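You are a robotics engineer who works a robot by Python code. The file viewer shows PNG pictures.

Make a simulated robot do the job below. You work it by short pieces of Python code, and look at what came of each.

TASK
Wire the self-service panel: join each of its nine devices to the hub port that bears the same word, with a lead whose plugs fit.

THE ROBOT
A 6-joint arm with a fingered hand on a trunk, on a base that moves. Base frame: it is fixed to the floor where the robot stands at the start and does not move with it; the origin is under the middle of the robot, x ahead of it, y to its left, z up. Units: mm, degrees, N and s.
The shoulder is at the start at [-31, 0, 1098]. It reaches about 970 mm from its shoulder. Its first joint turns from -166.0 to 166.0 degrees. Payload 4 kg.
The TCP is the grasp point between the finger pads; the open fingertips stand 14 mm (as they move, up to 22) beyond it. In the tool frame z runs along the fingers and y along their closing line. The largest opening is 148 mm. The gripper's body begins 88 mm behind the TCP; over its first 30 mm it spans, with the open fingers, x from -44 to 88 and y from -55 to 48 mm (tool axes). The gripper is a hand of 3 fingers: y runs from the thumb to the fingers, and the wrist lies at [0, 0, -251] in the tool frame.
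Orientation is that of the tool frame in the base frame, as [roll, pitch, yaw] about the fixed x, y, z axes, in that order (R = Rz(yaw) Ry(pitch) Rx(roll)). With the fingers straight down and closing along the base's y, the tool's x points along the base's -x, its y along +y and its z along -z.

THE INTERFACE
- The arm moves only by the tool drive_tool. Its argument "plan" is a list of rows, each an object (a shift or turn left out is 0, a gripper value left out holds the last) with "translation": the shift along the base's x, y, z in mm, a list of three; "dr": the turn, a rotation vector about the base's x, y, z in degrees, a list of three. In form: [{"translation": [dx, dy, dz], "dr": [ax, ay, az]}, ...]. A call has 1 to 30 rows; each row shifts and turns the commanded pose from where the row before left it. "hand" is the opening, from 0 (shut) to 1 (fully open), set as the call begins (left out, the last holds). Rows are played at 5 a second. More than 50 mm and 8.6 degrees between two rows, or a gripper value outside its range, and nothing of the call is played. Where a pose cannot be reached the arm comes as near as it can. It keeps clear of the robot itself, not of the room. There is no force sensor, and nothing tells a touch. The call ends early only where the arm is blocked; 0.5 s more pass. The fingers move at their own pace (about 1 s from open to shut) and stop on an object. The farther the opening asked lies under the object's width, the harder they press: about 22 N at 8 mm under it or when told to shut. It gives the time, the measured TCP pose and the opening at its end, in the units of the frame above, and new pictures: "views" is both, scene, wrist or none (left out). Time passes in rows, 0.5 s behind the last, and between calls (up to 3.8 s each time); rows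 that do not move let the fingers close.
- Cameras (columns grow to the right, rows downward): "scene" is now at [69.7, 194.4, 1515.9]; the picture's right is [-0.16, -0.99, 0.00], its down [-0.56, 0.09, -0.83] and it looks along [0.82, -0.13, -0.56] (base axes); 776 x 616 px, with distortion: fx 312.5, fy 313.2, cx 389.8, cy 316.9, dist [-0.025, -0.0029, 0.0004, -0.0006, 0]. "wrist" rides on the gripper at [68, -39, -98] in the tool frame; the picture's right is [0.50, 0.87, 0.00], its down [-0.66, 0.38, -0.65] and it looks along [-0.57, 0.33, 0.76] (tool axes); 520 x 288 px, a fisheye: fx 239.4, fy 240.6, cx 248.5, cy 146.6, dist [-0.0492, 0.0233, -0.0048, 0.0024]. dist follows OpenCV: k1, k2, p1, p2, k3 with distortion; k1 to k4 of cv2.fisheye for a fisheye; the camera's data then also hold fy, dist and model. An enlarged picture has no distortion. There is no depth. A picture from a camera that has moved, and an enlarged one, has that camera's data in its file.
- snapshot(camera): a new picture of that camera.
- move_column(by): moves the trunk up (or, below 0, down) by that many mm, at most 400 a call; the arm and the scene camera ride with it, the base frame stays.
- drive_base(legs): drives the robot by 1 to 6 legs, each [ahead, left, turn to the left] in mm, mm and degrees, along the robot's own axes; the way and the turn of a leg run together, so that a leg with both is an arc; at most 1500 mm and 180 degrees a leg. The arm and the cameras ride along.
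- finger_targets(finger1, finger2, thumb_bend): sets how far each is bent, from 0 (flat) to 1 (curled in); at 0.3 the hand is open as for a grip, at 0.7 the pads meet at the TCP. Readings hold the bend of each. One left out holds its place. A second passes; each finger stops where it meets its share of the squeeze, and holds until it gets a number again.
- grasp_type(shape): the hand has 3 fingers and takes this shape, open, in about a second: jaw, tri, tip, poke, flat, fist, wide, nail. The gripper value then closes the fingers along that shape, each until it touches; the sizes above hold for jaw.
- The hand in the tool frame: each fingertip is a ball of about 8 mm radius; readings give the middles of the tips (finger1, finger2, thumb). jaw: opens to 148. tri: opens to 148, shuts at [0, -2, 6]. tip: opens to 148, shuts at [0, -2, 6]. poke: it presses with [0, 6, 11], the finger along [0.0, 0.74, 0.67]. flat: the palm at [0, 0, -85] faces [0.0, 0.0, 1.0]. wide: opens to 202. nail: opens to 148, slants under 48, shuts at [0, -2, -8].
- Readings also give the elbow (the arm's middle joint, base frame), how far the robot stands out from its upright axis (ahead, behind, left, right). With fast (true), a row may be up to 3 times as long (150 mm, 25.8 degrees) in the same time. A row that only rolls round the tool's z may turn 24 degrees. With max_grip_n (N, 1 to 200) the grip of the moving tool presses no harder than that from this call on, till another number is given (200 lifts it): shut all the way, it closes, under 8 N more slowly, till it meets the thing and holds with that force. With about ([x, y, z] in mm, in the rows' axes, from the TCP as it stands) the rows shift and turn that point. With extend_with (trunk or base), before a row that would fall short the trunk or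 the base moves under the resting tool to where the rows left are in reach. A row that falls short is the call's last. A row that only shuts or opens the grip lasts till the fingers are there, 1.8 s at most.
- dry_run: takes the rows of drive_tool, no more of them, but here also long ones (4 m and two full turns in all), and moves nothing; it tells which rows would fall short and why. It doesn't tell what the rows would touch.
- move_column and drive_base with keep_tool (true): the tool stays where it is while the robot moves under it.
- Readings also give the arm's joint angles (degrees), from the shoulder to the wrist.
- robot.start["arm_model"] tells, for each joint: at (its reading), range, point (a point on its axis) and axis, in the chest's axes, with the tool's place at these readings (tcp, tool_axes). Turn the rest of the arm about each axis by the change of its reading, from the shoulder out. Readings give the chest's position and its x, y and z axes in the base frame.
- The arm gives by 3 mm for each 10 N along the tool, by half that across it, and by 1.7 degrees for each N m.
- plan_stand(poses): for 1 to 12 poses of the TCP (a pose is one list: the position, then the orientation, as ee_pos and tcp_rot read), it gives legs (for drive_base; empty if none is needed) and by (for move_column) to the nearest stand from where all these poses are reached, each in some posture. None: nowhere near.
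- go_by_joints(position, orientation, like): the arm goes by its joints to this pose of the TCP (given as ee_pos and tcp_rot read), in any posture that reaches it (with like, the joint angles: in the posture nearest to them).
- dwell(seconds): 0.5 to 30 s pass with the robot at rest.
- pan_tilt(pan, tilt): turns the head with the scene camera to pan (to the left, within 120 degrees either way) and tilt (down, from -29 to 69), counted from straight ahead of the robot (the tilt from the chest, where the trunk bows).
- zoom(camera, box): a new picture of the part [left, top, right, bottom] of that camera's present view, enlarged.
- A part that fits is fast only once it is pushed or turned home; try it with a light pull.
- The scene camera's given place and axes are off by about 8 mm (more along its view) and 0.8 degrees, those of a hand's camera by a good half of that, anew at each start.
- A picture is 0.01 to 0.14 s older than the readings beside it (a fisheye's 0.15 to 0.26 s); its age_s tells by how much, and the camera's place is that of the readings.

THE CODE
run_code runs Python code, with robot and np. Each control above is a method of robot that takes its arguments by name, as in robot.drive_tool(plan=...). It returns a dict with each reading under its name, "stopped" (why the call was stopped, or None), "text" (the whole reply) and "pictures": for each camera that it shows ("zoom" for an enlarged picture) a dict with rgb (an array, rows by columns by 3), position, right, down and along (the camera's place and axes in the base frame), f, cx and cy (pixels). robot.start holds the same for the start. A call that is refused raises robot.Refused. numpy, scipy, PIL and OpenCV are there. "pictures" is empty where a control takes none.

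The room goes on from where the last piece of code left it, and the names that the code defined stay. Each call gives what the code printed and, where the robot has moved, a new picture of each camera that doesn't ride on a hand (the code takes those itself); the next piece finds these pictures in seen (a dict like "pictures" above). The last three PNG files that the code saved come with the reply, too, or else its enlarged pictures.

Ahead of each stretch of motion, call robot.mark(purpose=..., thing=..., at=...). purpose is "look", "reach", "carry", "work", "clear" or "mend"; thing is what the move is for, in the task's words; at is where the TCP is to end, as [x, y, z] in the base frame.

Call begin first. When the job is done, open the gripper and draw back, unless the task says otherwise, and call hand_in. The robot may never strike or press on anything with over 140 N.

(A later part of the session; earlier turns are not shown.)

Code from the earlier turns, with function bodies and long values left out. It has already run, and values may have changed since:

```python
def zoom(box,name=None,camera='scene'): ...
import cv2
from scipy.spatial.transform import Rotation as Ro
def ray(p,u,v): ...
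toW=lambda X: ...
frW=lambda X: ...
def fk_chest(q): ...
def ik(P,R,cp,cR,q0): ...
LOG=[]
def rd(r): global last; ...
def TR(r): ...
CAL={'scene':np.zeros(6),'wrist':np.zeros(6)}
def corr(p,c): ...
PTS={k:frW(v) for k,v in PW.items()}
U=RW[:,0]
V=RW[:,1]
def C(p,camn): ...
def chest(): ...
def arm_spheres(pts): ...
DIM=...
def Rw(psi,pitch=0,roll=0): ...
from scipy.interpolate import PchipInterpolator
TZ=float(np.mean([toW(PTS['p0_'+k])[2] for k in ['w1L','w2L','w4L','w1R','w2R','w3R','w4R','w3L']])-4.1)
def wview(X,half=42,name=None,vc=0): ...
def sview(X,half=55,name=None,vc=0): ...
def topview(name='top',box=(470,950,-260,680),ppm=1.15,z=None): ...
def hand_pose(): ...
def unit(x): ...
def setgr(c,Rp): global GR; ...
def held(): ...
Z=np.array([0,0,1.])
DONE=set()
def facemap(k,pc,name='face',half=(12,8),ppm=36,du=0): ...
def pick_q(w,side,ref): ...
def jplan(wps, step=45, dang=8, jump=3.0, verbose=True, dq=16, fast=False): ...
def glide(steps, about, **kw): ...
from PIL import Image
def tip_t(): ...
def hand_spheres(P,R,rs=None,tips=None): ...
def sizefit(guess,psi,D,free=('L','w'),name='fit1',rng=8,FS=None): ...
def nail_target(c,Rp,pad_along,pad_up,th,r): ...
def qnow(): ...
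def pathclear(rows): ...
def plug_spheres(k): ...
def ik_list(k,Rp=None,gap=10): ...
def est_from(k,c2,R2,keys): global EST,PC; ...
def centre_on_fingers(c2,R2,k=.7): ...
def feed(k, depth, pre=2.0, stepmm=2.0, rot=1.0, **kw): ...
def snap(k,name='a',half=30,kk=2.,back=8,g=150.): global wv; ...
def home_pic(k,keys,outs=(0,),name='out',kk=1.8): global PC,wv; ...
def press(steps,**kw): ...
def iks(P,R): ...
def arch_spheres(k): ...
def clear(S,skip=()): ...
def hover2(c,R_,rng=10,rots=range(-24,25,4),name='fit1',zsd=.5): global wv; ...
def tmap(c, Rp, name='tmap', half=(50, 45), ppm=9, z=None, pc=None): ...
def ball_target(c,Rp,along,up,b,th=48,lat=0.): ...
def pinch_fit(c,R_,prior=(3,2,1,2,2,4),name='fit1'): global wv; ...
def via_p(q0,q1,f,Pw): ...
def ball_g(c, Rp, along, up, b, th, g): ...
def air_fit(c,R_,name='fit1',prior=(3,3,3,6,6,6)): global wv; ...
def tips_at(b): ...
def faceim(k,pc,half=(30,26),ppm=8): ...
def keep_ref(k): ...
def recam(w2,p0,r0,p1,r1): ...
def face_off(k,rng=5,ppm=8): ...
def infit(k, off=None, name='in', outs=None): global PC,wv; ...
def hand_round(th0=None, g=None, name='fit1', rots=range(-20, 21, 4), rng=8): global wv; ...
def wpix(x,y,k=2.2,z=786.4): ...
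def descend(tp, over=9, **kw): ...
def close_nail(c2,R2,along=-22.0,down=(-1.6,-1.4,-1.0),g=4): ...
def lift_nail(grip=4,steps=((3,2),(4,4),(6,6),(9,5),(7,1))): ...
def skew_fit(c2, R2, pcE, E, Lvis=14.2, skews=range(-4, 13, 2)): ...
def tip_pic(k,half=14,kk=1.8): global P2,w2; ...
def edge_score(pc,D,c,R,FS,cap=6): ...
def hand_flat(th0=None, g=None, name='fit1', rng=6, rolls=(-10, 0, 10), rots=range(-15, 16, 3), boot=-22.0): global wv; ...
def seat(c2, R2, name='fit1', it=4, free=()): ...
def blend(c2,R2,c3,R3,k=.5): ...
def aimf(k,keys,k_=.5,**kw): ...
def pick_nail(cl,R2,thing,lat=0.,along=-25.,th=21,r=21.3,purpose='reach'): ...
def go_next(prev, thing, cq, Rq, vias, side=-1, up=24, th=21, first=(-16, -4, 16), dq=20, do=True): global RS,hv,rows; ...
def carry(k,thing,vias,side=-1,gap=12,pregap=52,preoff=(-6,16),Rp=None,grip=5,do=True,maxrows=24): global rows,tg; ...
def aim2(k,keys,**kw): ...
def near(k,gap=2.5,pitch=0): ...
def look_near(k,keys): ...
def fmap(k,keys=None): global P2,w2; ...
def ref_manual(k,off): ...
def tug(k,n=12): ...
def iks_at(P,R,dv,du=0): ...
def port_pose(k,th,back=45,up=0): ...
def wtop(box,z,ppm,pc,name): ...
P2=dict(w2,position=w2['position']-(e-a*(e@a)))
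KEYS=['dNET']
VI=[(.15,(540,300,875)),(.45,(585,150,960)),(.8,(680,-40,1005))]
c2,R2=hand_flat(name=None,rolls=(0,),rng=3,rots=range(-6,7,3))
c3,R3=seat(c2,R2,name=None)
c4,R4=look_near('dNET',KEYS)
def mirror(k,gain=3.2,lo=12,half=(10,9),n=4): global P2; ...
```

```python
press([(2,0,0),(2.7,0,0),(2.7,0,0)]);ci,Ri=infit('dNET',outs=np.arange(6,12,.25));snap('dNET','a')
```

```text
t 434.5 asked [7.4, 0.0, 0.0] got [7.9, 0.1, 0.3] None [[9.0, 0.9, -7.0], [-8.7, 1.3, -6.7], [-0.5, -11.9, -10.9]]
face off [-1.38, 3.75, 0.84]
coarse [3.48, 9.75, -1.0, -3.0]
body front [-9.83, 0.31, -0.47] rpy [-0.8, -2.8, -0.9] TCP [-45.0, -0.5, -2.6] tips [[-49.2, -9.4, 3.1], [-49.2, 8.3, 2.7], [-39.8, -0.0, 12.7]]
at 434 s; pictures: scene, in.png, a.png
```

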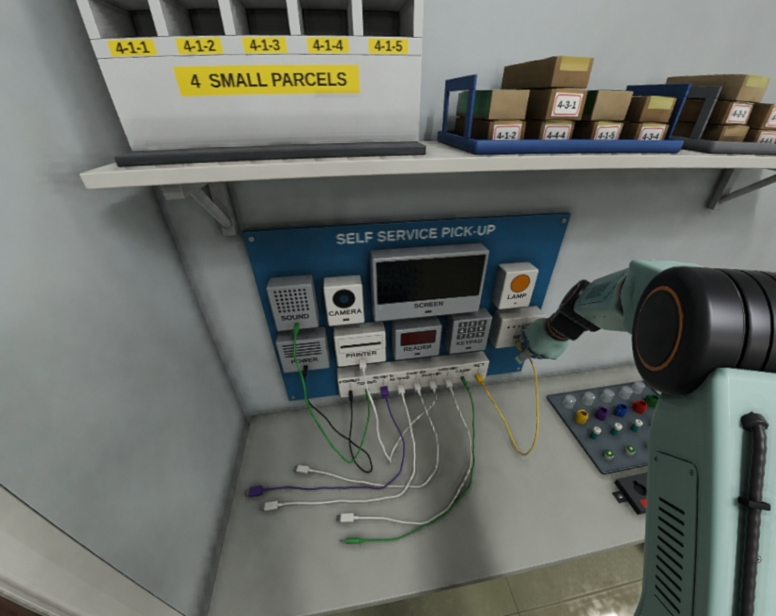

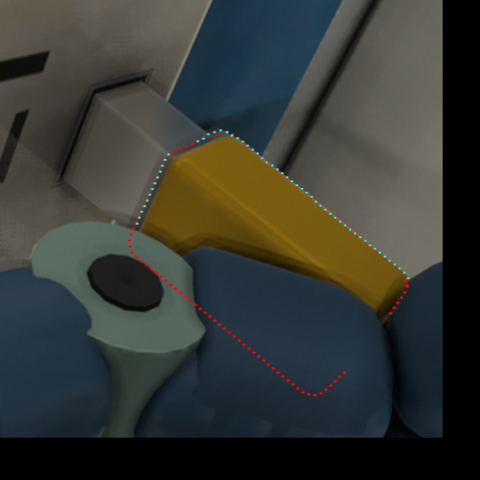

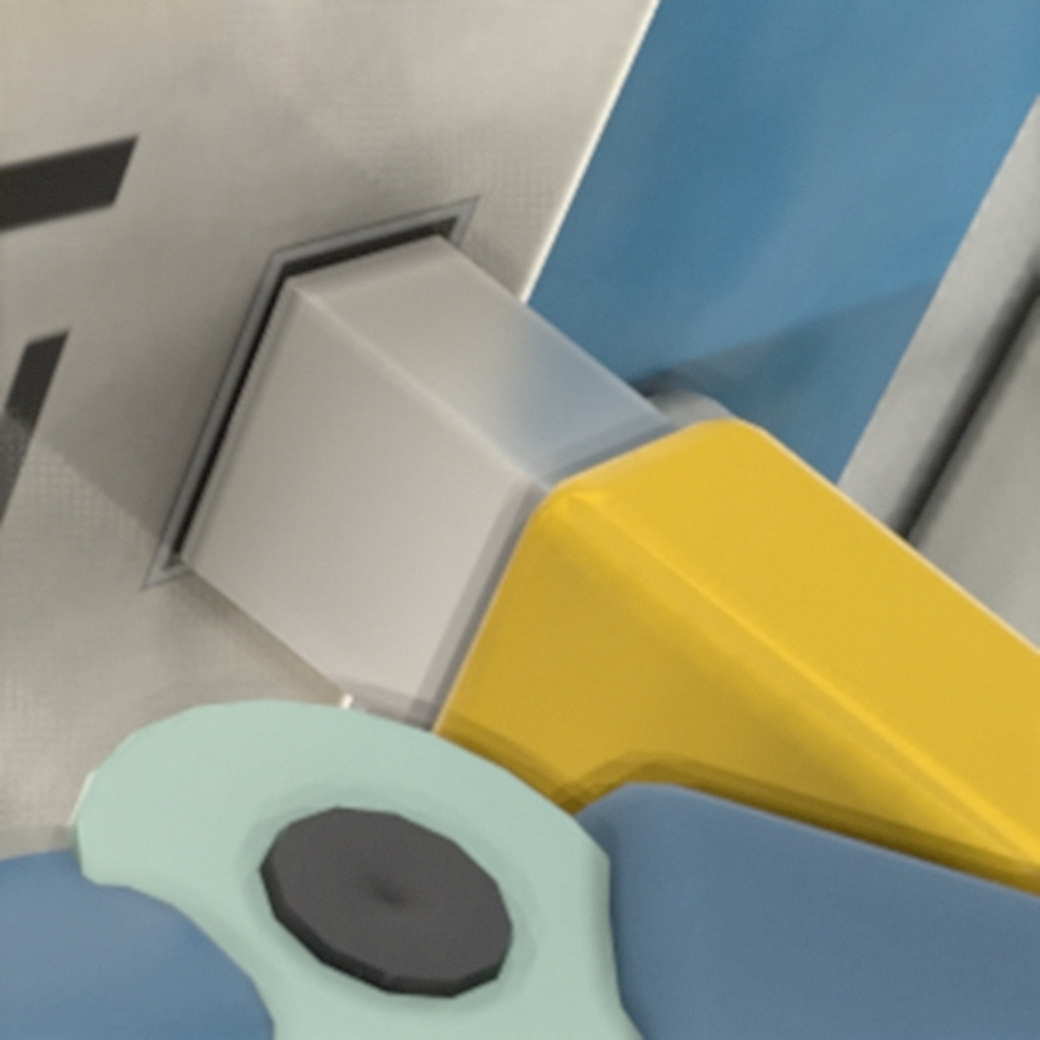

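```python
P,R=hand_pose();c,R_=held();ab=R.T@(c-R_[:,0]*24-P)
glide([((3,-.1,1),(0,-4,0),2),((4,0,.6),(0,-7,0),2)],ab,max_grip_n=10)
ci,Ri=infit('dNET',outs=np.arange(1,9,.25));snap('dNET','a')
```

```text
t 435.6 got [4.1, 0.3, 1.5] asked [7.0, -0.1, 2.2] None [0.74, 0.74, 0.61]
face off [1.62, -0.38, 0.94]
coarse [3.46, 1.0, 1.0, 0.0]
body front [-0.71, 0.05, 0.07] rpy [0.8, -0.5, 1.2] TCP [-38.9, -0.8, -0.3] tips [[-44.7, -8.6, 2.6], [-45.3, 7.5, 3.8], [-37.9, -0.9, 14.6]]
at 436 s; pictures: scene, in.png, a.png
```

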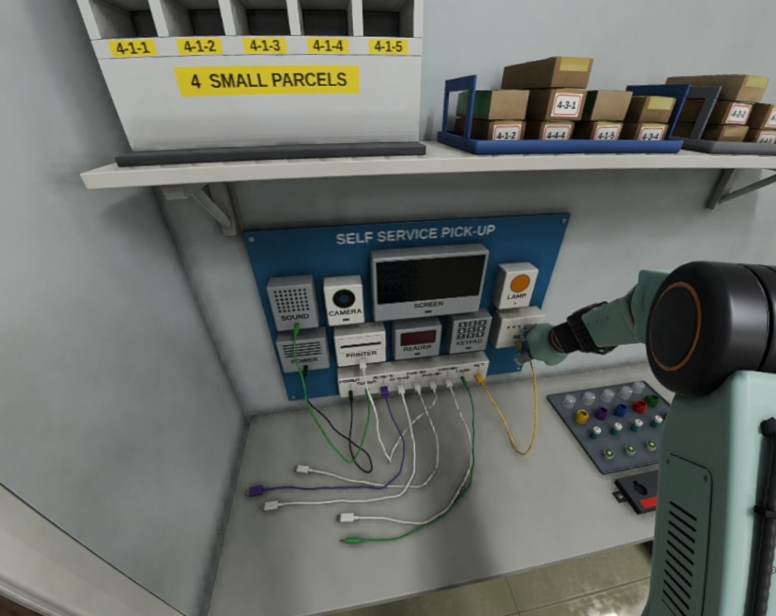

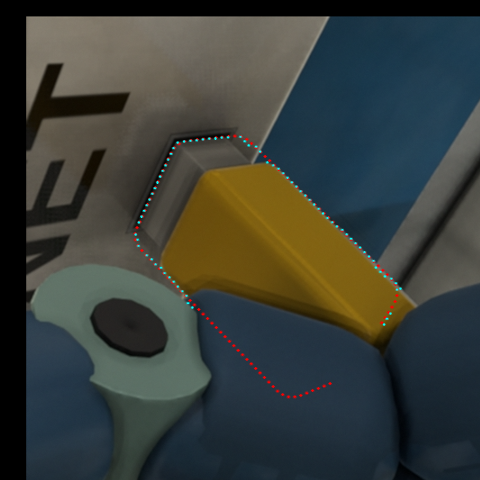

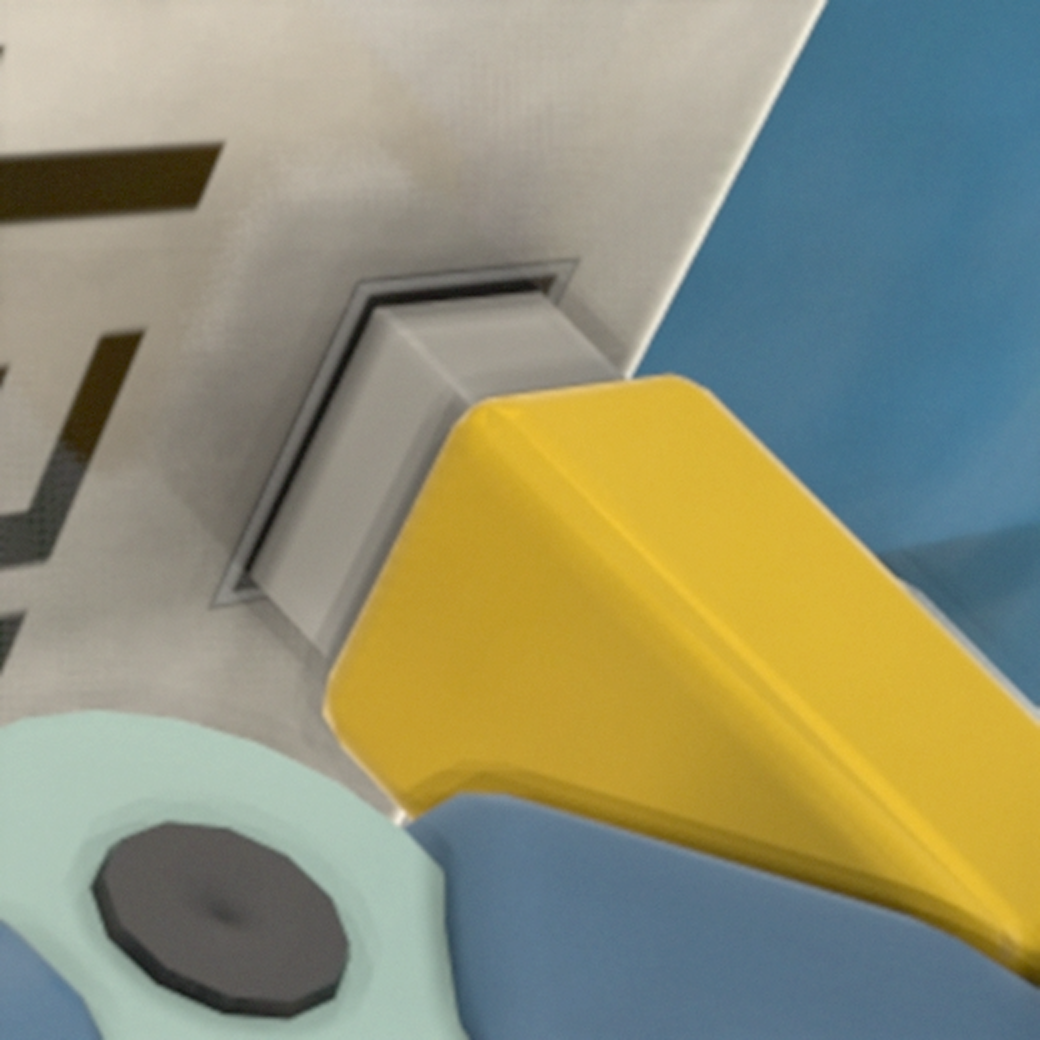

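```python
ci,Ri=infit('dNET',outs=np.arange(3.5,8,.25),name=None)
e=toW(ci-Ri[:,0]*24-PTS['dNET']);print('rear',e)
k_=np.clip(-e[1:]*.6,-1,1)
press([(2,k_[0]*.6,k_[1]*.6),(2.5,k_[0]*.4,k_[1]*.4),(2.5,0,0),(2.4,0,0)],max_grip_n=20)
ci,Ri=infit('dNET',outs=np.arange(-1,6,.25));snap('dNET','a')
```

```text
face off [1.75, -0.38, 0.94]
coarse [3.43, 5.25, 0.0, 0.0]
body front [-5.25, -0.21, -0.11] rpy [0.4, 0.1, 0.0] TCP [-38.8, -0.9, -0.4] tips [[-44.7, -8.7, 2.5], [-45.2, 7.4, 3.8], [-37.9, -1.0, 14.5]]
rear [-43.2   -0.23  -0.04]
t 437.0 asked [9.4, 0.1, 0.0] got [6.8, -0.2, 0.8] None [[7.9, 2.6, -5.9], [-7.9, 1.6, -5.1], [-0.5, -8.5, -9.8]]
face off [0.5, 1.12, 0.88]
coarse [4.0, 0.25, 0.0, 0.0]
body front [-0.15, -0.01, 0.13] rpy [0.6, -0.7, 0.6] TCP [-32.9, -0.7, 0.1] tips [[-38.7, -8.6, 3.0], [-37.3, 7.2, 3.1], [-32.5, -0.3, 13.1]]
at 437 s; pictures: scene, in.png, a.png
```

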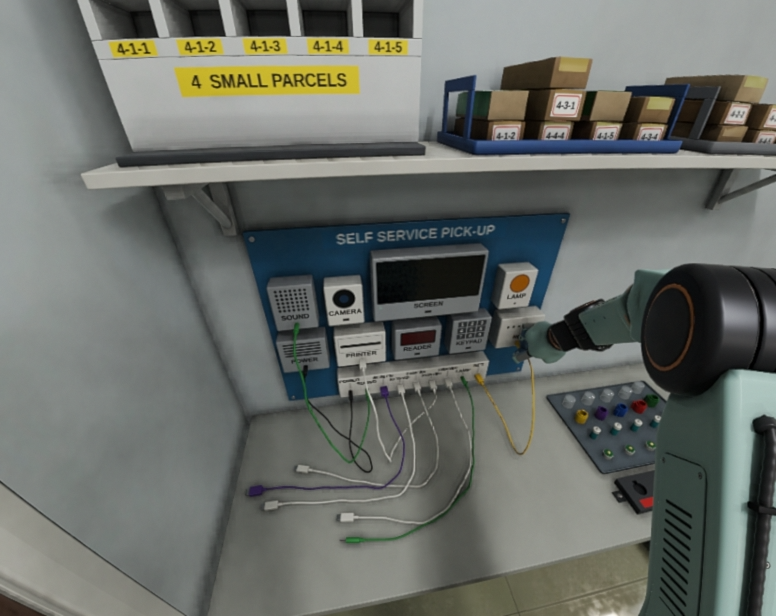

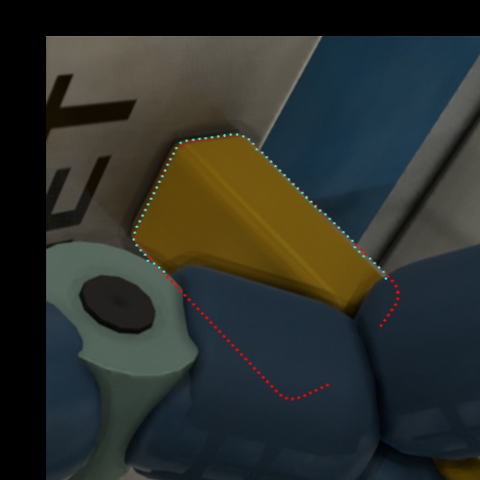

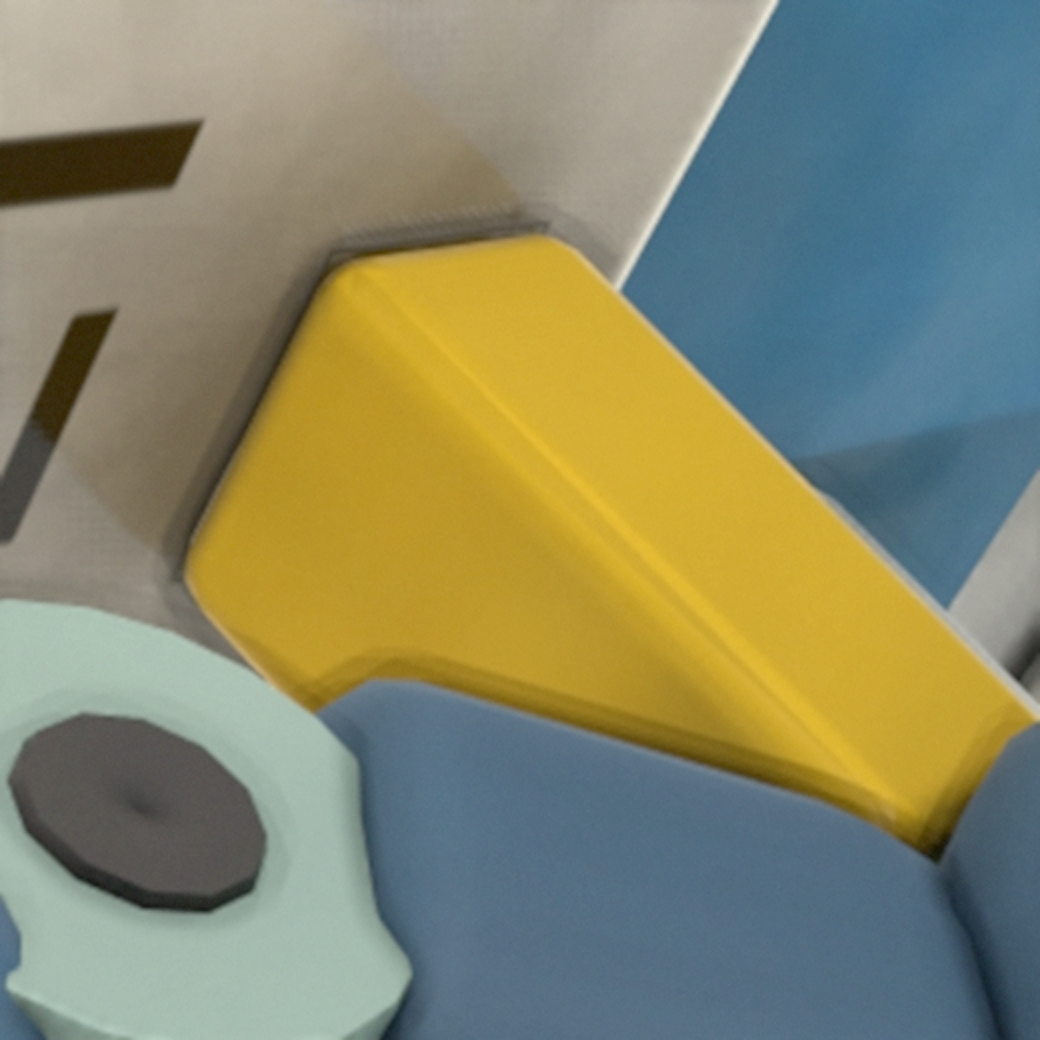

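```python
tug('dNET',12.5);print(len(DONE),last['stands out'],[ (r['time_s'],r['stands out']) for r in LOG[::25] if 'stands out' in r])
SA=sview(frW(np.array([760,380,930.])),260)
sb=C(robot.snapshot(camera='scene')['pictures']['scene'],'scene');sc_=corr(sb,CAL['scene'])
for px in [(0,481),(172,615),(0,520),(110,615),(0,560),(60,615)]:
    o,d=ray(sc_,*px);o=toW(o);d=toW(d);print(px,(o+d*(668-o[1])/d[1]).round(),(o+d*(0-o[2])/d[2]).round())
z=zoom([0,400,260,616]);Image.fromarray(z['rgb']).save('a.png');Image.fromarray(np.clip(SA['rgb']*1.3,0,255).astype(np.uint8)).save('b.png')
```

```text
t 438.3 asked [-12.5, 0.0, 0.0] got [-4.2, 0.4, -0.8] None [[8.6, -0.8, -4.7], [-7.2, 0.5, -5.2], [0.3, -9.7, -8.4]]
face off [1.25, 0.62, 0.89]
coarse [4.0, 0.25, 0.0, 0.0]
body front [0.1, -0.13, 0.25] rpy [0.5, -1.1, 0.6] TCP [-36.7, -0.7, -0.7] tips [[-39.2, -9.3, 3.4], [-40.3, 6.6, 3.0], [-34.6, -1.0, 11.9]]
13 [631.0, 292.0, 348.0, 347.0] [(1.3, [440.0, 293.0, 348.0, 260.0]), (34.3, [604.0, 293.0, 348.0, 260.0]), (70.0, [633.0, 293.0, 348.0, 260.0]), (100.2, [669.0, 293.0, 349.0, 260.0]), (134.8, [671.0, 293.0, 439.0, 260.0]), (166.7, [637.0, 294.0, 348.0, 260.0]), (204.4, [662.0, 293.0, 348.0, 260.0]), (244.6, [604.0, 293.0, 348.0, 260.0]), (289.1, [638.0, 294.0, 427.0, 260.0]), (336.8, [634.0, 293.0, 348.0, 260.0]), (373.2, [625.0, 293.0, 348.0, 260.0]), (411.8, [633.0, 293.0, 348.0, 260.0])]
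(0, 481) [ 508.  668. 1253.] [1409. 2173.    0.]
(172, 615) [494. 668. 873.] [ 732. 1099.    0.]
(0, 520) [ 485.  668. 1230.] [1198. 2026.    0.]
(110, 615) [ 462.  668. 1026.] [ 765. 1332.    0.]
(0, 560) [ 461.  668. 1207.] [1017. 1903.    0.]
(60, 615) [ 445.  668. 1107.] [ 788. 1526.    0.]
at 438 s; pictures: scene, in.png, a.png, b.png
```

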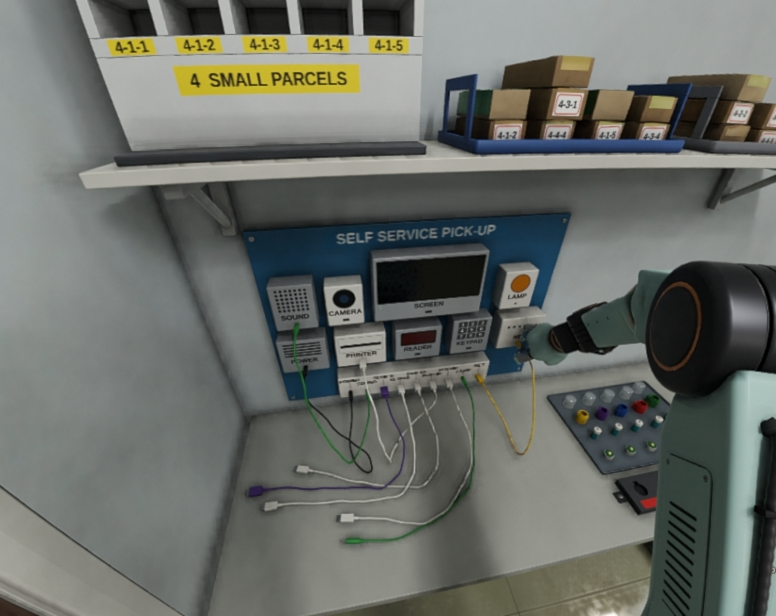

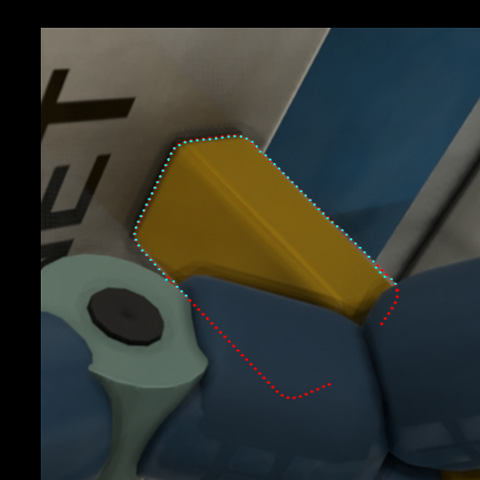

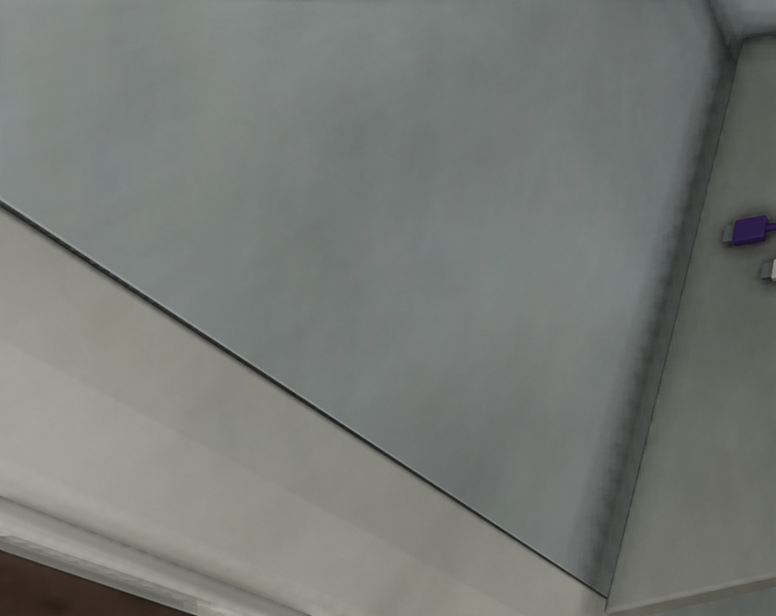

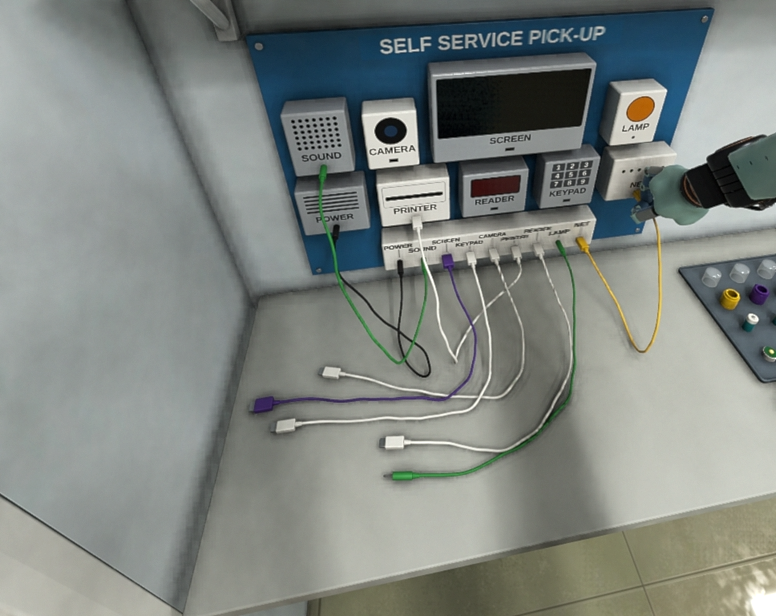

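```python
import os
found=[]
def walk(n,o,d=0):
    if isinstance(o,dict):
        if 'rgb' in o and 'along' in o: found.append((n,toW(np.array(o['position'])).round(),toW(np.array(o['along'])).round(2),o['rgb'].shape,round(float(o['f']))))
        elif d<3:
            for k,v in list(o.items())[:60]: walk(n+'.'+str(k),v,d+1)
    elif isinstance(o,(list,tuple)) and d<3:
        for i,v in enumerate(o[:60]): walk(n+'[%d]'%i,v,d+1)
for k,v in list(globals().items()):
    if not k.startswith('_') and k!='found': walk(k,v)
for f in found:
    if f[4]<420: print(f)
print(sorted({tuple(r['head pan, tilt']) for r in LOG if 'head pan, tilt' in r}));print(len(os.listdir('.')),[f for f in os.listdir('.') if 'zoom' not in f][:80])
```

```text
('seen.scene', array([ 311.,  358., 1516.]), array([ 0.82, -0.12, -0.56]), (616, 776, 3), 312)
('r.pictures.scene', array([ 310.,  361., 1516.]), array([ 0.82, -0.12, -0.56]), (616, 776, 3), 312)
('S0', array([  39.,  203., 1516.]), array([ 0.83, -0.  , -0.56]), (616, 776, 3), 312)
('p', array([  39.,  203., 1516.]), array([ 0.83, -0.  , -0.56]), (616, 776, 3), 312)
('S1', array([ 308.,  404., 1516.]), array([ 0.82, -0.12, -0.56]), (616, 776, 3), 312)
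('S1c', array([ 313.,  398., 1519.]), array([ 0.81, -0.13, -0.57]), (616, 776, 3), 312)
('sc', array([  43.,  199., 1517.]), array([ 0.82, -0.02, -0.57]), (616, 776, 3), 312)
('w.pictures.wrist', array([ 753.,  309., 1028.]), array([ 0.58,  0.05, -0.81]), (288, 520, 3), 239)
('WB', array([ 580.,  401., 1003.]), array([ 0.68, -0.02, -0.74]), (288, 520, 3), 239)
('S2', array([ 311.,  400., 1520.]), array([ 0.81, -0.13, -0.57]), (616, 776, 3), 312)
('wb', array([450.,  -8., 902.]), array([ 0.56, -0.01, -0.83]), (288, 520, 3), 239)
('VR.w0.pictures.scene', array([  39.,  203., 1516.]), array([ 0.83, -0.  , -0.56]), (616, 776, 3), 312)
('VR.w0.pictures.wrist', array([ 343., -172., 1289.]), array([ 0.51,  0.41, -0.76]), (288, 520, 3), 239)
('VR.s0.pictures.scene', array([  39.,  203., 1516.]), array([ 0.83, -0.  , -0.56]), (616, 776, 3), 312)
('VR.s0.pictures.wrist', array([ 343., -172., 1289.]), array([ 0.51,  0.41, -0.76]), (288, 520, 3), 239)
('sb', array([ 314.,  354., 1517.]), array([ 0.81, -0.13, -0.57]), (616, 776, 3), 312)
('sc_', array([ 317.,  350., 1518.]), array([ 0.81, -0.14, -0.57]), (616, 776, 3), 312)
[(-9.2, 34.2)]
78 ['l1.png', 'o3.png', 'hand.png', 'now.json', 'wrist.png', 'tmap.png', '.link', 'see_wrist.png', 'r1.png', 'hand5.png', 'e2.png', 'w2.png', 'rect.png', 't.png', 'out0.png', 'two.png', 'w8.png', 'l2.png', '.new', 'face.png', 'a.png', 'w9.png', 'top.png', 'out.png', 'hand2.png', 'w6.png', 'fit1.png', '.mark', 'aim.png', 'leads.png', 'hubL.png', 'w2d.png', 's.png', 'scene.png', 'purL.png', 'hand7.png', 'w2a.png', 'fw2L.png', 'w.png', 'hubR.png', 'yelR.png', 'w4.png', '.shown', 's2.png', 'w7.png', 'o1.png', 'w2b.png', 'l0.png', 'hand6.png', 'tiles.png', 'fit3.png', 'fit0.png', 'face0.png', 'printed.txt', 'panel.png', 'in.png', 'fbL.png', 'w5.png', 'w0.png',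 'w4R.png', 'o2.png', 'pf.png', 'pics', 'shelf.png', 'w3.png', 'hand4.png', 'r0.png', 'hub.png', 'ports.png', 'w2c.png', 'fit2.png', 'w1.png', 'hand3.png', 'f.png', 'see_scene.png', 'b.png', 'panel1.png', 'e1.png']
at 438 s; pictures: none, as the robot has not moved
```

```python
robot.mark(purpose='look',thing='room beside the robot on the left, before driving there',at=hand_pose()[0].round().tolist())
r=rd(robot.pan_tilt(pan=80,tilt=42));SL=corr(C(r['pictures']['scene'],'scene'),CAL['scene']);print(r['stands out'],toW(SL['position']),toW(SL['along']))
```

```text
[631.0, 292.0, 401.0, 347.0] [ 237.52  468.98 1504.55] [ 0.14  0.72 -0.68]
at 440 s; pictures: scene
```

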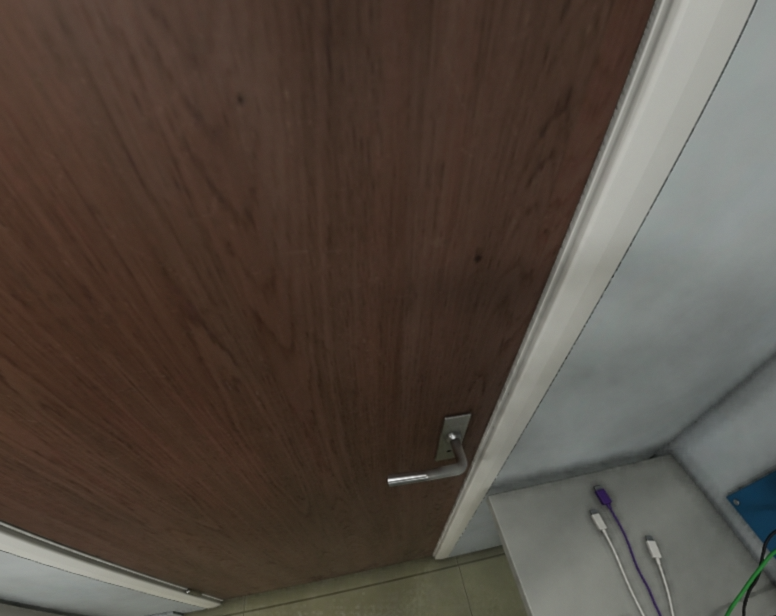

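```python
def hit(pc,px,ax,val):
    o,d=ray(pc,*px);o=toW(o);d=toW(d);return o+d*(val-o[ax])/d[ax]
for px in [(330,581),(420,562),(240,597),(436,558),(470,554)]: print('floor',px,hit(SL,px,2,0).round())
vd=hit(SL,(330,581),2,0)[1]
for v in (vd,680,670):
    root=hit(SL,(453,437),1,v);print(v,root.round(),[hit(SL,px,2,root[2]).round().tolist() for px in [(461,476),(390,486)]])
print(hit(SL,(489,493),2,TZ).round(),hit(SL,(668,455),2,TZ).round())
r=rd(robot.pan_tilt(pan=-9.2,tilt=34.2));print(r['stands out'])
```

```text
floor (330, 581) [ 47. 683.   0.]
floor (420, 562) [393. 673.   0.]
floor (240, 597) [-282.  697.    0.]
floor (436, 558) [457. 672.   0.]
floor (470, 554) [592. 657.   0.]
682.922073480165 [ 384.  683. 1018.] [[375.0, 623.0, 1018.0], [269.0, 631.0, 1018.0]]
680 [ 382.  680. 1025.] [[373.0, 621.0, 1025.0], [268.0, 628.0, 1025.0]]
670 [ 375.  670. 1047.] [[367.0, 613.0, 1047.0], [267.0, 621.0, 1047.0]]
[489. 653. 779.] [938. 637. 779.]
[631.0, 292.0, 348.0, 347.0]
at 442 s; pictures: scene
```

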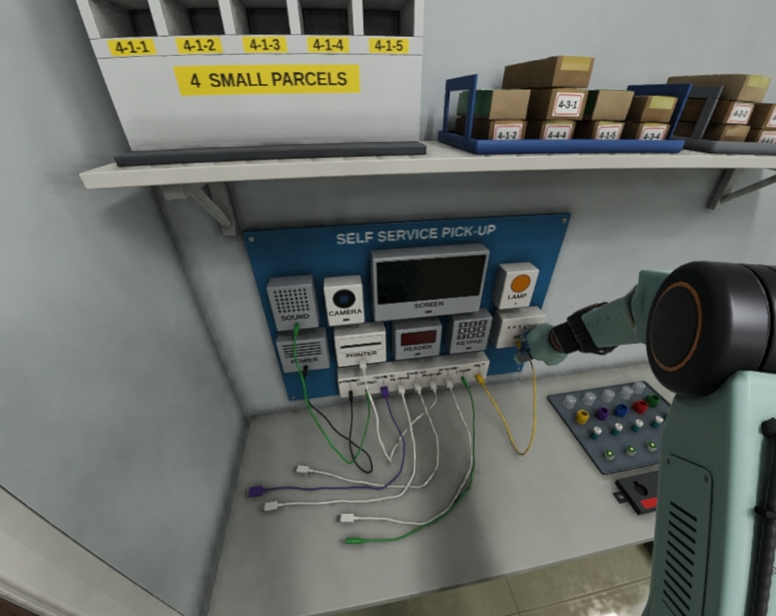

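```python
cp,cR=chest();v0=toW(cp)[1];print(toW(cp))
def pp(k,th,ps=0,ro=0,back=14):
    P,R=nail_target(PTS[k]-U*back,Rw(ps),-25,0,th,10);dR=Ro.from_rotvec(U*np.radians(ro)).as_matrix();return P,dR@R
for vb in (255,20):
  for k in ('dREADER','dSCREEN'):
    print(vb,k)
    for th in (26,30,34,38,41):
        print('  ',th,[[s[3:] for s in iks_at(*pp(k,th,ps,ro),vb-v0) if s[4]*(1 if vb>200 else -1)>0][:1] for ps,ro in ((0,0),(3,0),(-3,0),(0,4),(0,-4))])
```

```text
[ 184.53  161.3  1102.4 ]
255 dREADER
   26 [[[9, 28, 166]], [[13, 28, 160]], [], [[18, 29, 158]], []]
   30 [[[13, 21, 162]], [[18, 22, 154]], [[8, 21, 170]], [[24, 23, 153]], []]
   34 [[[20, 15, 155]], [[28, 17, 145]], [[12, 14, 166]], [[34, 18, 143]], [[4, 14, 170]]]
   38 [[[37, 10, 138]], [[46, 12, 126]], [[23, 8, 155]], [[51, 13, 126]], [[12, 7, 162]]]
   41 [[[66, 7, 109]], [[71, 10, 102]], [[53, 4, 125]], [[73, 11, 104]], [[42, 3, 132]]]
255 dSCREEN
   26 [[[8, 46, 166]], [[10, 46, 161]], [[6, 45, 171]], [[14, 47, 162]], [[2, 44, 171]]]
   30 [[[10, 39, 164]], [[13, 40, 159]], [[7, 39, 170]], [[17, 41, 160]], [[3, 38, 169]]]
   34 [[[13, 33, 161]], [[17, 34, 155]], [[9, 32, 168]], [[21, 35, 156]], [[5, 32, 167]]]
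   38 [[[18, 27, 157]], [[23, 28, 149]], [[12, 26, 165]], [[26, 29, 151]], [[8, 25, 164]]]
   41 [[[22, 23, 152]], [[28, 24, 144]], [[15, 21, 162]], [[31, 25, 146]], [[12, 21, 161]]]
20 dREADER
   26 [[[160, -32, 32]], [[163, -31, 27]], [[158, -34, 37]], [], [[154, -35, 37]]]
   30 [[[153, -27, 39]], [[157, -26, 33]], [[150, -28, 45]], [[162, -24, 33]], [[147, -30, 44]]]
   34 [[[143, -22, 50]], [[147, -20, 43]], [[140, -24, 55]], [[151, -18, 43]], [[137, -26, 54]]]
   38 [[[128, -18, 65]], [[131, -16, 59]], [[125, -21, 70]], [[134, -14, 61]], [[124, -22, 67]]]
   41 [[[112, -17, 80]], [[113, -14, 76]], [[112, -19, 84]], [[114, -12, 81]], [[111, -21, 80]]]
20 dSCREEN
   26 [[], [], [], [], [[162, -50, 26]]]
   30 [[[164, -42, 26]], [], [[161, -43, 31]], [], [[158, -44, 30]]]
   34 [[[159, -36, 30]], [[163, -35, 24]], [[156, -38, 36]], [], [[153, -39, 34]]]
   38 [[[153, -31, 36]], [[158, -29, 30]], [[150, -32, 43]], [[160, -28, 32]], [[147, -34, 40]]]
   41 [[[147, -27, 42]], [[152, -25, 35]], [[143, -29, 49]], [[154, -24, 38]], [[141, -30, 46]]]
at 442 s; pictures: none, as the robot has not moved
```

```python
SA=sview(frW(np.array([760,380,930.])),230)
RS=(15,15,15)
P=TR(last)[0];robot.mark(purpose='clear',thing='yellow lead at the NET device',at=(P+frW(np.array([-44,0,38.]))).round().tolist())
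r=rd(robot.drive_tool(plan=[{'translation':frW(np.array(s,float)).tolist()} for s in [(0,0,0),(-7,0,8),(-16,0,15),(-21,0,15)]],hand=.09));print(r['stopped'],toW(r['ee_pos']),r['fingertips'])
CUR='usb';DD=DIM['usb'];cw=frW(np.array([628,399,783.4]));Rw4=Rw(86)
hv=nail_target(cw,Rw4,-25.5,24,21,21.3)
robot.mark(purpose='reach',thing='white READER lead, left plug',at=hv[0].round().tolist())
t0=r['time_s'];r=rd(robot.drive_base(legs=[[0,95,0]]));print(r['stopped'],r['time_s']-t0,toW(r['ee_pos']),toW(chest()[0]),r['robot x, y, heading'])
SB=sview(frW(np.array([760,380,930.])),230)
Image.fromarray(np.clip(SA['rgb']*1.3,0,255).astype(np.uint8)).save('a.png');Image.fromarray(np.clip(SB['rgb']*1.3,0,255).astype(np.uint8)).save('b.png')
```

```text
None [ 803.44  -80.52 1032.9 ] [[13.2, 6.9, -8.1], [-13.3, 8.0, -7.7], [0.0, -15.4, -8.1]]
None 1.6999999999999886 [ 801.92   13.47 1033.1 ] [ 182.79  256.06 1102.1 ] [276.0, 219.0, -8.1]
at 446 s; pictures: scene, a.png, b.png
```

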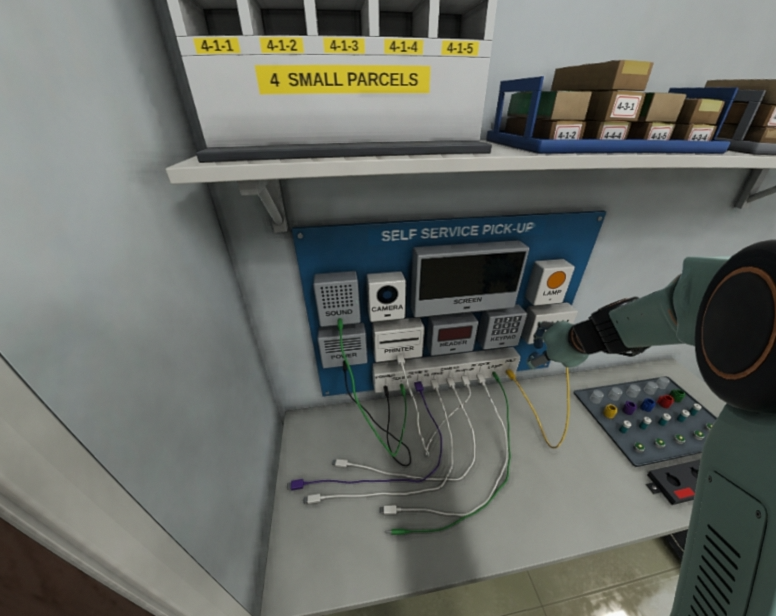

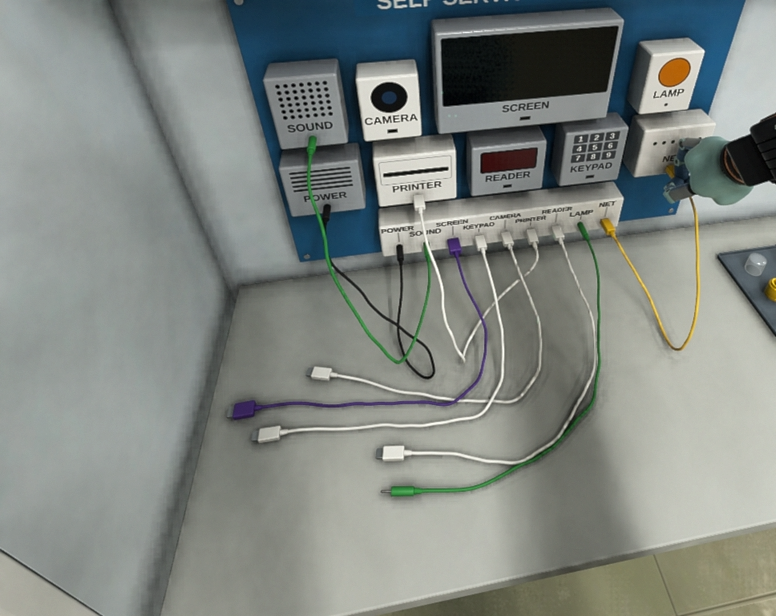

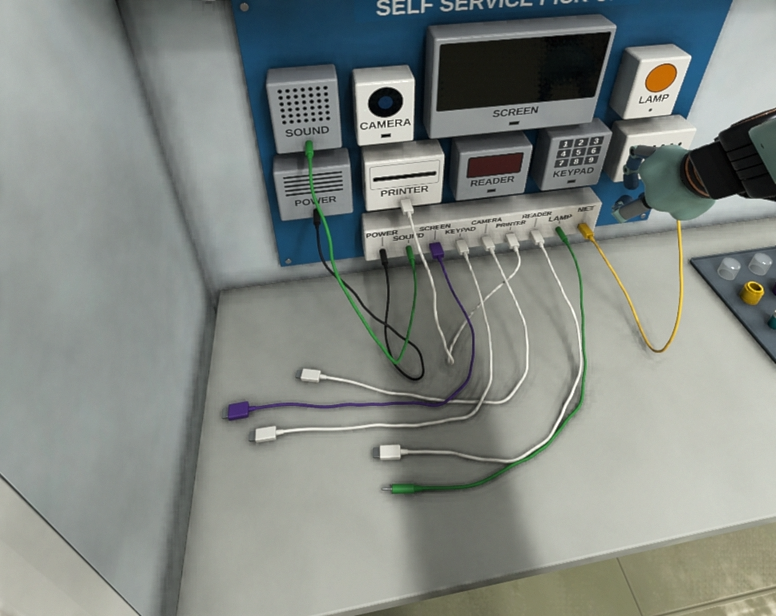

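```python
def dense(pts,n=40):
    pts=np.array(pts,float);t=np.r_[0,np.cumsum(np.linalg.norm(np.diff(pts,axis=0),axis=1))];return PchipInterpolator(t,pts)(np.linspace(0,t[-1],n))
def refine(pc,pts,score,w=4):
    S=cv2.GaussianBlur(score(pc['rgb'].astype(np.float32)),(0,0),1.);d=np.gradient(pts,axis=0);n=np.c_[d[:,1],-d[:,0]]/np.linalg.norm(d,axis=1)[:,None];ts=np.arange(-w,w+.01,.1)
    pr=cv2.remap(S,(pts[:,:1]+n[:,:1]*ts).astype(np.float32),(pts[:,1:]+n[:,1:]*ts).astype(np.float32),cv2.INTER_CUBIC);return pts+n*ts[pr.argmax(1)][:,None]
def tri(pa,pb,A,B):
    out=[];rb=[ray(B,*p) for p in pb]
    for p in pa:
        o,d=ray(A,*p);d=unit(d);n=unit(np.cross(d,rb[0][0]-o));s=np.array([unit(x[1])@n for x in rb]);j=np.where(s[1:]*s[:-1]<=0)[0]
        if len(j)==0: continue
        j=j[0];a=s[j]/(s[j]-s[j+1]);db=unit(unit(rb[j][1])*(1-a)+unit(rb[j+1][1])*a);t=np.linalg.lstsq(np.c_[d,-db],rb[0][0]-o,rcond=None)[0];out.append(toW(o+d*t[0]))
    return np.array(out)
grn=lambda im:im[...,1]-.5*(im[...,0]+im[...,2]);blk=lambda im:-im.mean(2);wht=lambda im:im.mean(2)
ga=refine(SA,dense([(310,160),(311,190),(323,230),(329,265),(348,303),(372,338),(394,360)],16),grn);gb=refine(SB,dense([(309,158),(313,195),(327,230),(334,268),(355,308),(376,340),(394,362)],60),grn)
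G1_=tri(ga,gb,SA,SB)
ga=refine(SA,dense([(404,357),(416,335),(426,300),(429,270)],8),grn);gb=refine(SB,dense([(399,360),(408,335),(413,300),(414,265)],40),grn);G2_=tri(ga,gb,SA,SB)
print(G1_.round().tolist(),G2_.round().tolist())
ba=refine(SA,dense([(335,270),(360,295),(380,315),(410,335),(428,350),(434,368)],8),blk,3);bb=refine(SB,dense([(320,250),(335,275),(356,297),(378,320),(405,337),(418,350),(422,372)],50),blk,3);print(tri(ba,bb,SA,SB).round().tolist())
ba=refine(SA,dense([(401,270),(401,310),(398,335),(404,358),(420,375)],7),blk,3);bb=refine(SB,dense([(385,265),(388,300),(386,335),(392,358),(410,377)],50),blk,3);print(tri(ba,bb,SA,SB).round().tolist())
wa=refine(SA,dense([(422,220),(432,260),(443,295),(447,325),(461,355)],8),wht,3);wb_=refine(SB,dense([(410,218),(422,255),(433,290),(437,325),(449,360)],50),wht,3);print(tri(wa,wb_,SA,SB).round().tolist())
for a,b in [((321,373),(310,375)),((393,452),(389,451)),((243,409),(238,410))]:
    o,d=ray(SA,*a);o2,d2=ray(SB,*b);t=np.linalg.lstsq(np.c_[d,-d2],o2-o,rcond=None)[0];print('plug',toW(o+d*t[0]).round())
```

```text
[[841.0, 467.0, 1119.0], [819.0, 467.0, 1113.0], [801.0, 466.0, 1104.0], [785.0, 462.0, 1094.0], [771.0, 456.0, 1082.0], [758.0, 452.0, 1072.0], [746.0, 451.0, 1058.0], [739.0, 450.0, 1041.0], [730.0, 446.0, 1026.0], [719.0, 439.0, 1014.0], [711.0, 431.0, 997.0], [702.0, 423.0, 984.0], [692.0, 415.0, 971.0], [685.0, 407.0, 955.0], [683.0, 396.0, 933.0], [681.0, 385.0, 908.0]] [[702.0, 373.0, 876.0], [721.0, 362.0, 870.0], [739.0, 354.0, 868.0], [759.0, 346.0, 868.0], [776.0, 339.0, 872.0], [793.0, 333.0, 878.0], [813.0, 327.0, 882.0], [833.0, 325.0, 887.0]]
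[[793.0, 454.0, 963.0], [783.0, 435.0, 945.0], [768.0, 419.0, 927.0], [757.0, 403.0, 905.0], [758.0, 382.0, 874.0], [735.0, 361.0, 871.0], [726.0, 341.0, 849.0], [718.0, 334.0, 811.0]]
[[839.0, 368.0, 890.0], [814.0, 370.0, 876.0], [795.0, 375.0, 858.0], [784.0, 380.0, 828.0], [763.0, 379.0, 812.0], [749.0, 372.0, 787.0], [729.0, 354.0, 779.0]]
[[837.0, 330.0, 994.0], [808.0, 328.0, 983.0], [786.0, 322.0, 967.0], [767.0, 315.0, 948.0], [753.0, 313.0, 922.0], [739.0, 313.0, 897.0], [728.0, 304.0, 866.0], [723.0, 292.0, 826.0]]
plug [755. 501. 781.]
plug [630. 399. 780.]
plug [713. 603. 793.]
at 446 s; pictures: none, as the robot has not moved
```

```python
LOOP={'green':dense([(850,467,1119)]+G1_[1:].tolist()+[(687,378,886)]+G2_.tolist(),70),
 'black':dense([(850,466,994),(815,463,982),(793,454,963),(768,419,927),(752,382,880),(730,348,850),(718,334,811),(722,342,784),(749,372,790),(784,380,832),(814,370,876),(850,368,889)],70),
 'white1':dense([(850,331,994),(808,328,983),(767,315,948),(739,313,897),(723,292,826),(728,285,795),(770,240,800),(800,180,850),(850,147,889)],70)}
NM=['f1']*7+['f2']*7+['th']*7+['palm','body','body2','body3','wrist','cam','br1','br2']
def loopclear(P,R,q=None):
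    S=hand_spheres(P,R);nm=list(NM)
    if q is not None:
        cp,cR=chest();A=np.array(arm_spheres(fk_chest(q)[2]@cR.T+cp));S=np.r_[S,A];nm+=['arm']*len(A)
    out={}
    for k,L_ in LOOP.items():
        d=np.linalg.norm(S[:,None,:3]-L_[None],axis=2)-S[:,3:4]-2;i,j=np.unravel_index(d.argmin(),d.shape);out[k]=(round(float(d.min())),nm[i],L_[j].round().astype(int).tolist())
    return out
topview(box=(520,800,200,660),ppm=2.5)
RS=(21,21,21)
for k,((u,v),ps) in {'w4':((628,399),87),'g2':((584,390),84),'w3':((678,565),90),'p':((716,603),90),'w2':((755,500),76)}.items():
    for up,th in ((4,21),(30,39)):
        t=nail_target(frW(np.array([u,v,784.])),Rw(ps),-28,up,th,21.3);q=pick_q(t,1,qnow());print(k,th,'cam',hand_spheres(*t)[-3,:3].round(),loopclear(*t,q))
```

```text
w4 21 cam [702. 382. 896.] {'green': (0, 'br1', [682, 383, 900]), 'black': (29, 'f1', [718, 334, 810]), 'white1': (53, 'f1', [723, 293, 828])}
w4 39 cam [700. 348. 922.] {'green': (26, 'cam', [681, 385, 907]), 'black': (31, 'f1', [720, 336, 823]), 'white1': (38, 'cam', [743, 313, 907])}
g2 21 cam [657. 369. 896.] {'green': (11, 'cam', [682, 383, 900]), 'black': (70, 'cam', [735, 355, 859]), 'white1': (80, 'cam', [736, 312, 887])}
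g2 39 cam [654. 335. 922.] {'green': (41, 'cam', [681, 385, 907]), 'black': (78, 'f1', [718, 334, 817]), 'white1': (74, 'cam', [738, 313, 894])}
w3 21 cam [753. 552. 896.] {'green': (-8, 'wrist', [716, 436, 1009]), 'black': (67, 'body3', [780, 440, 947]), 'white1': (129, 'wrist', [782, 319, 964])}
w3 39 cam [753. 518. 922.] {'green': (-30, 'body3', [691, 415, 971]), 'black': (54, 'body2', [768, 420, 928]), 'white1': (79, 'wrist', [768, 315, 949])}
p 21 cam [791. 590. 896.] {'green': (1, 'wrist', [733, 447, 1029]), 'black': (50, 'wrist', [795, 455, 965]), 'white1': (141, 'wrist', [798, 326, 977])}
p 39 cam [791. 556. 922.] {'green': (-48, 'wrist', [716, 436, 1009]), 'black': (27, 'body3', [780, 440, 947]), 'white1': (82, 'wrist', [792, 324, 973])}
w2 21 cam [825. 469. 896.] {'green': (-16, 'body3', [707, 428, 991]), 'black': (-7, 'body', [766, 416, 923]), 'white1': (53, 'wrist', [792, 324, 973])}
w2 39 cam [816. 436. 922.] {'green': (6, 'body', [683, 397, 934]), 'black': (-13, 'palm', [761, 403, 906]), 'white1': (24, 'body3', [768, 315, 949])}
at 446 s; pictures: top.png
```

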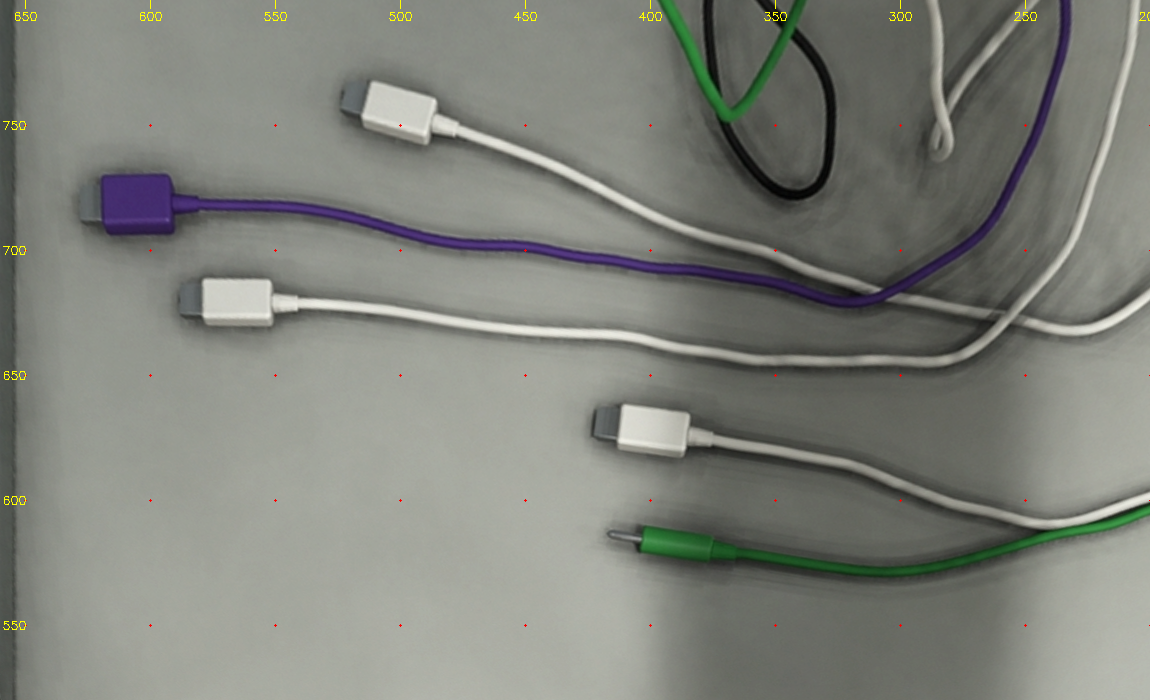

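```python
cw,Rw4,_=sizefit((628,399),86,DD,free=())
def looppath(rows,every=1):
    P,R=TR(last);q=qnow();cp,cR=chest();out=[]
    for i,x in enumerate(rows):
        P=P+np.array(x['translation']);R=Ro.from_rotvec(np.radians(x.get('dr',[0,0,0]))).as_matrix()@R;q=ik(P,R,cp,cR,q)[0];c=loopclear(P,R,q)
        m={k:v[:2] for k,v in c.items() if v[0]<25}
        if m: print('  ',i,toW(P).round().astype(int).tolist(),m)
RS=(21,21,21);hv=nail_target(cw+Rw4[:,1]*1.5,Rw4,-27,22,21,21.3);q0=qnow();q1=pick_q(hv,1,q0);print(q0,q1)
rows=jplan([via_p(q0,q1,.35,(680,130,1000)),via_p(q0,q1,.9,(606,320,855)),(*hv,1)],dq=20);print(pathclear(rows));looppath(rows)
```

```text
fit c [627.01, 398.8, 783.42] rpy [0.0, -0.1, 82.3] {} n [139] sd [0.04, 0.06, 0.05, 0.29, 0.12, 0.25]
[ 31.85  18.95   0.   102.7   59.27  26.33 102.74] [ -4.62  31.47   0.   124.04  62.72  22.3   43.22]
rows 14 max 43 7.6 clear {'table': 17.6} q [[32, 19, 103, 59, 26, 103], [27, 5, 127, 60, 25, 82], [4, 20, 133, 62, 23, 49], [-5, 31, 124, 63, 22, 43]]
path [[802, 13, 1033], [751, 51, 1037], [693, 109, 1012], [671, 163, 977], [655, 221, 933], [630, 280, 888], [599, 339, 839], [624, 385, 802]]
dry: every row is in reach
{'hub': 127.4, 'low': 59.1, 'up': 61.0, 'wall': 107.5, 'shelf': 180.6, 'table': 17.6, 'lwall': 233.9, 'tray': 272.0, 'strip': 323.4, 'tab': 344.7, 'plugs': 80.8, 'arch': 69.7}
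   12 [613, 371, 814] {'green': (13, 'cam')}
   13 [624, 385, 802] {'green': (2, 'cam')}
at 446 s; pictures: scene, fit1.png
```

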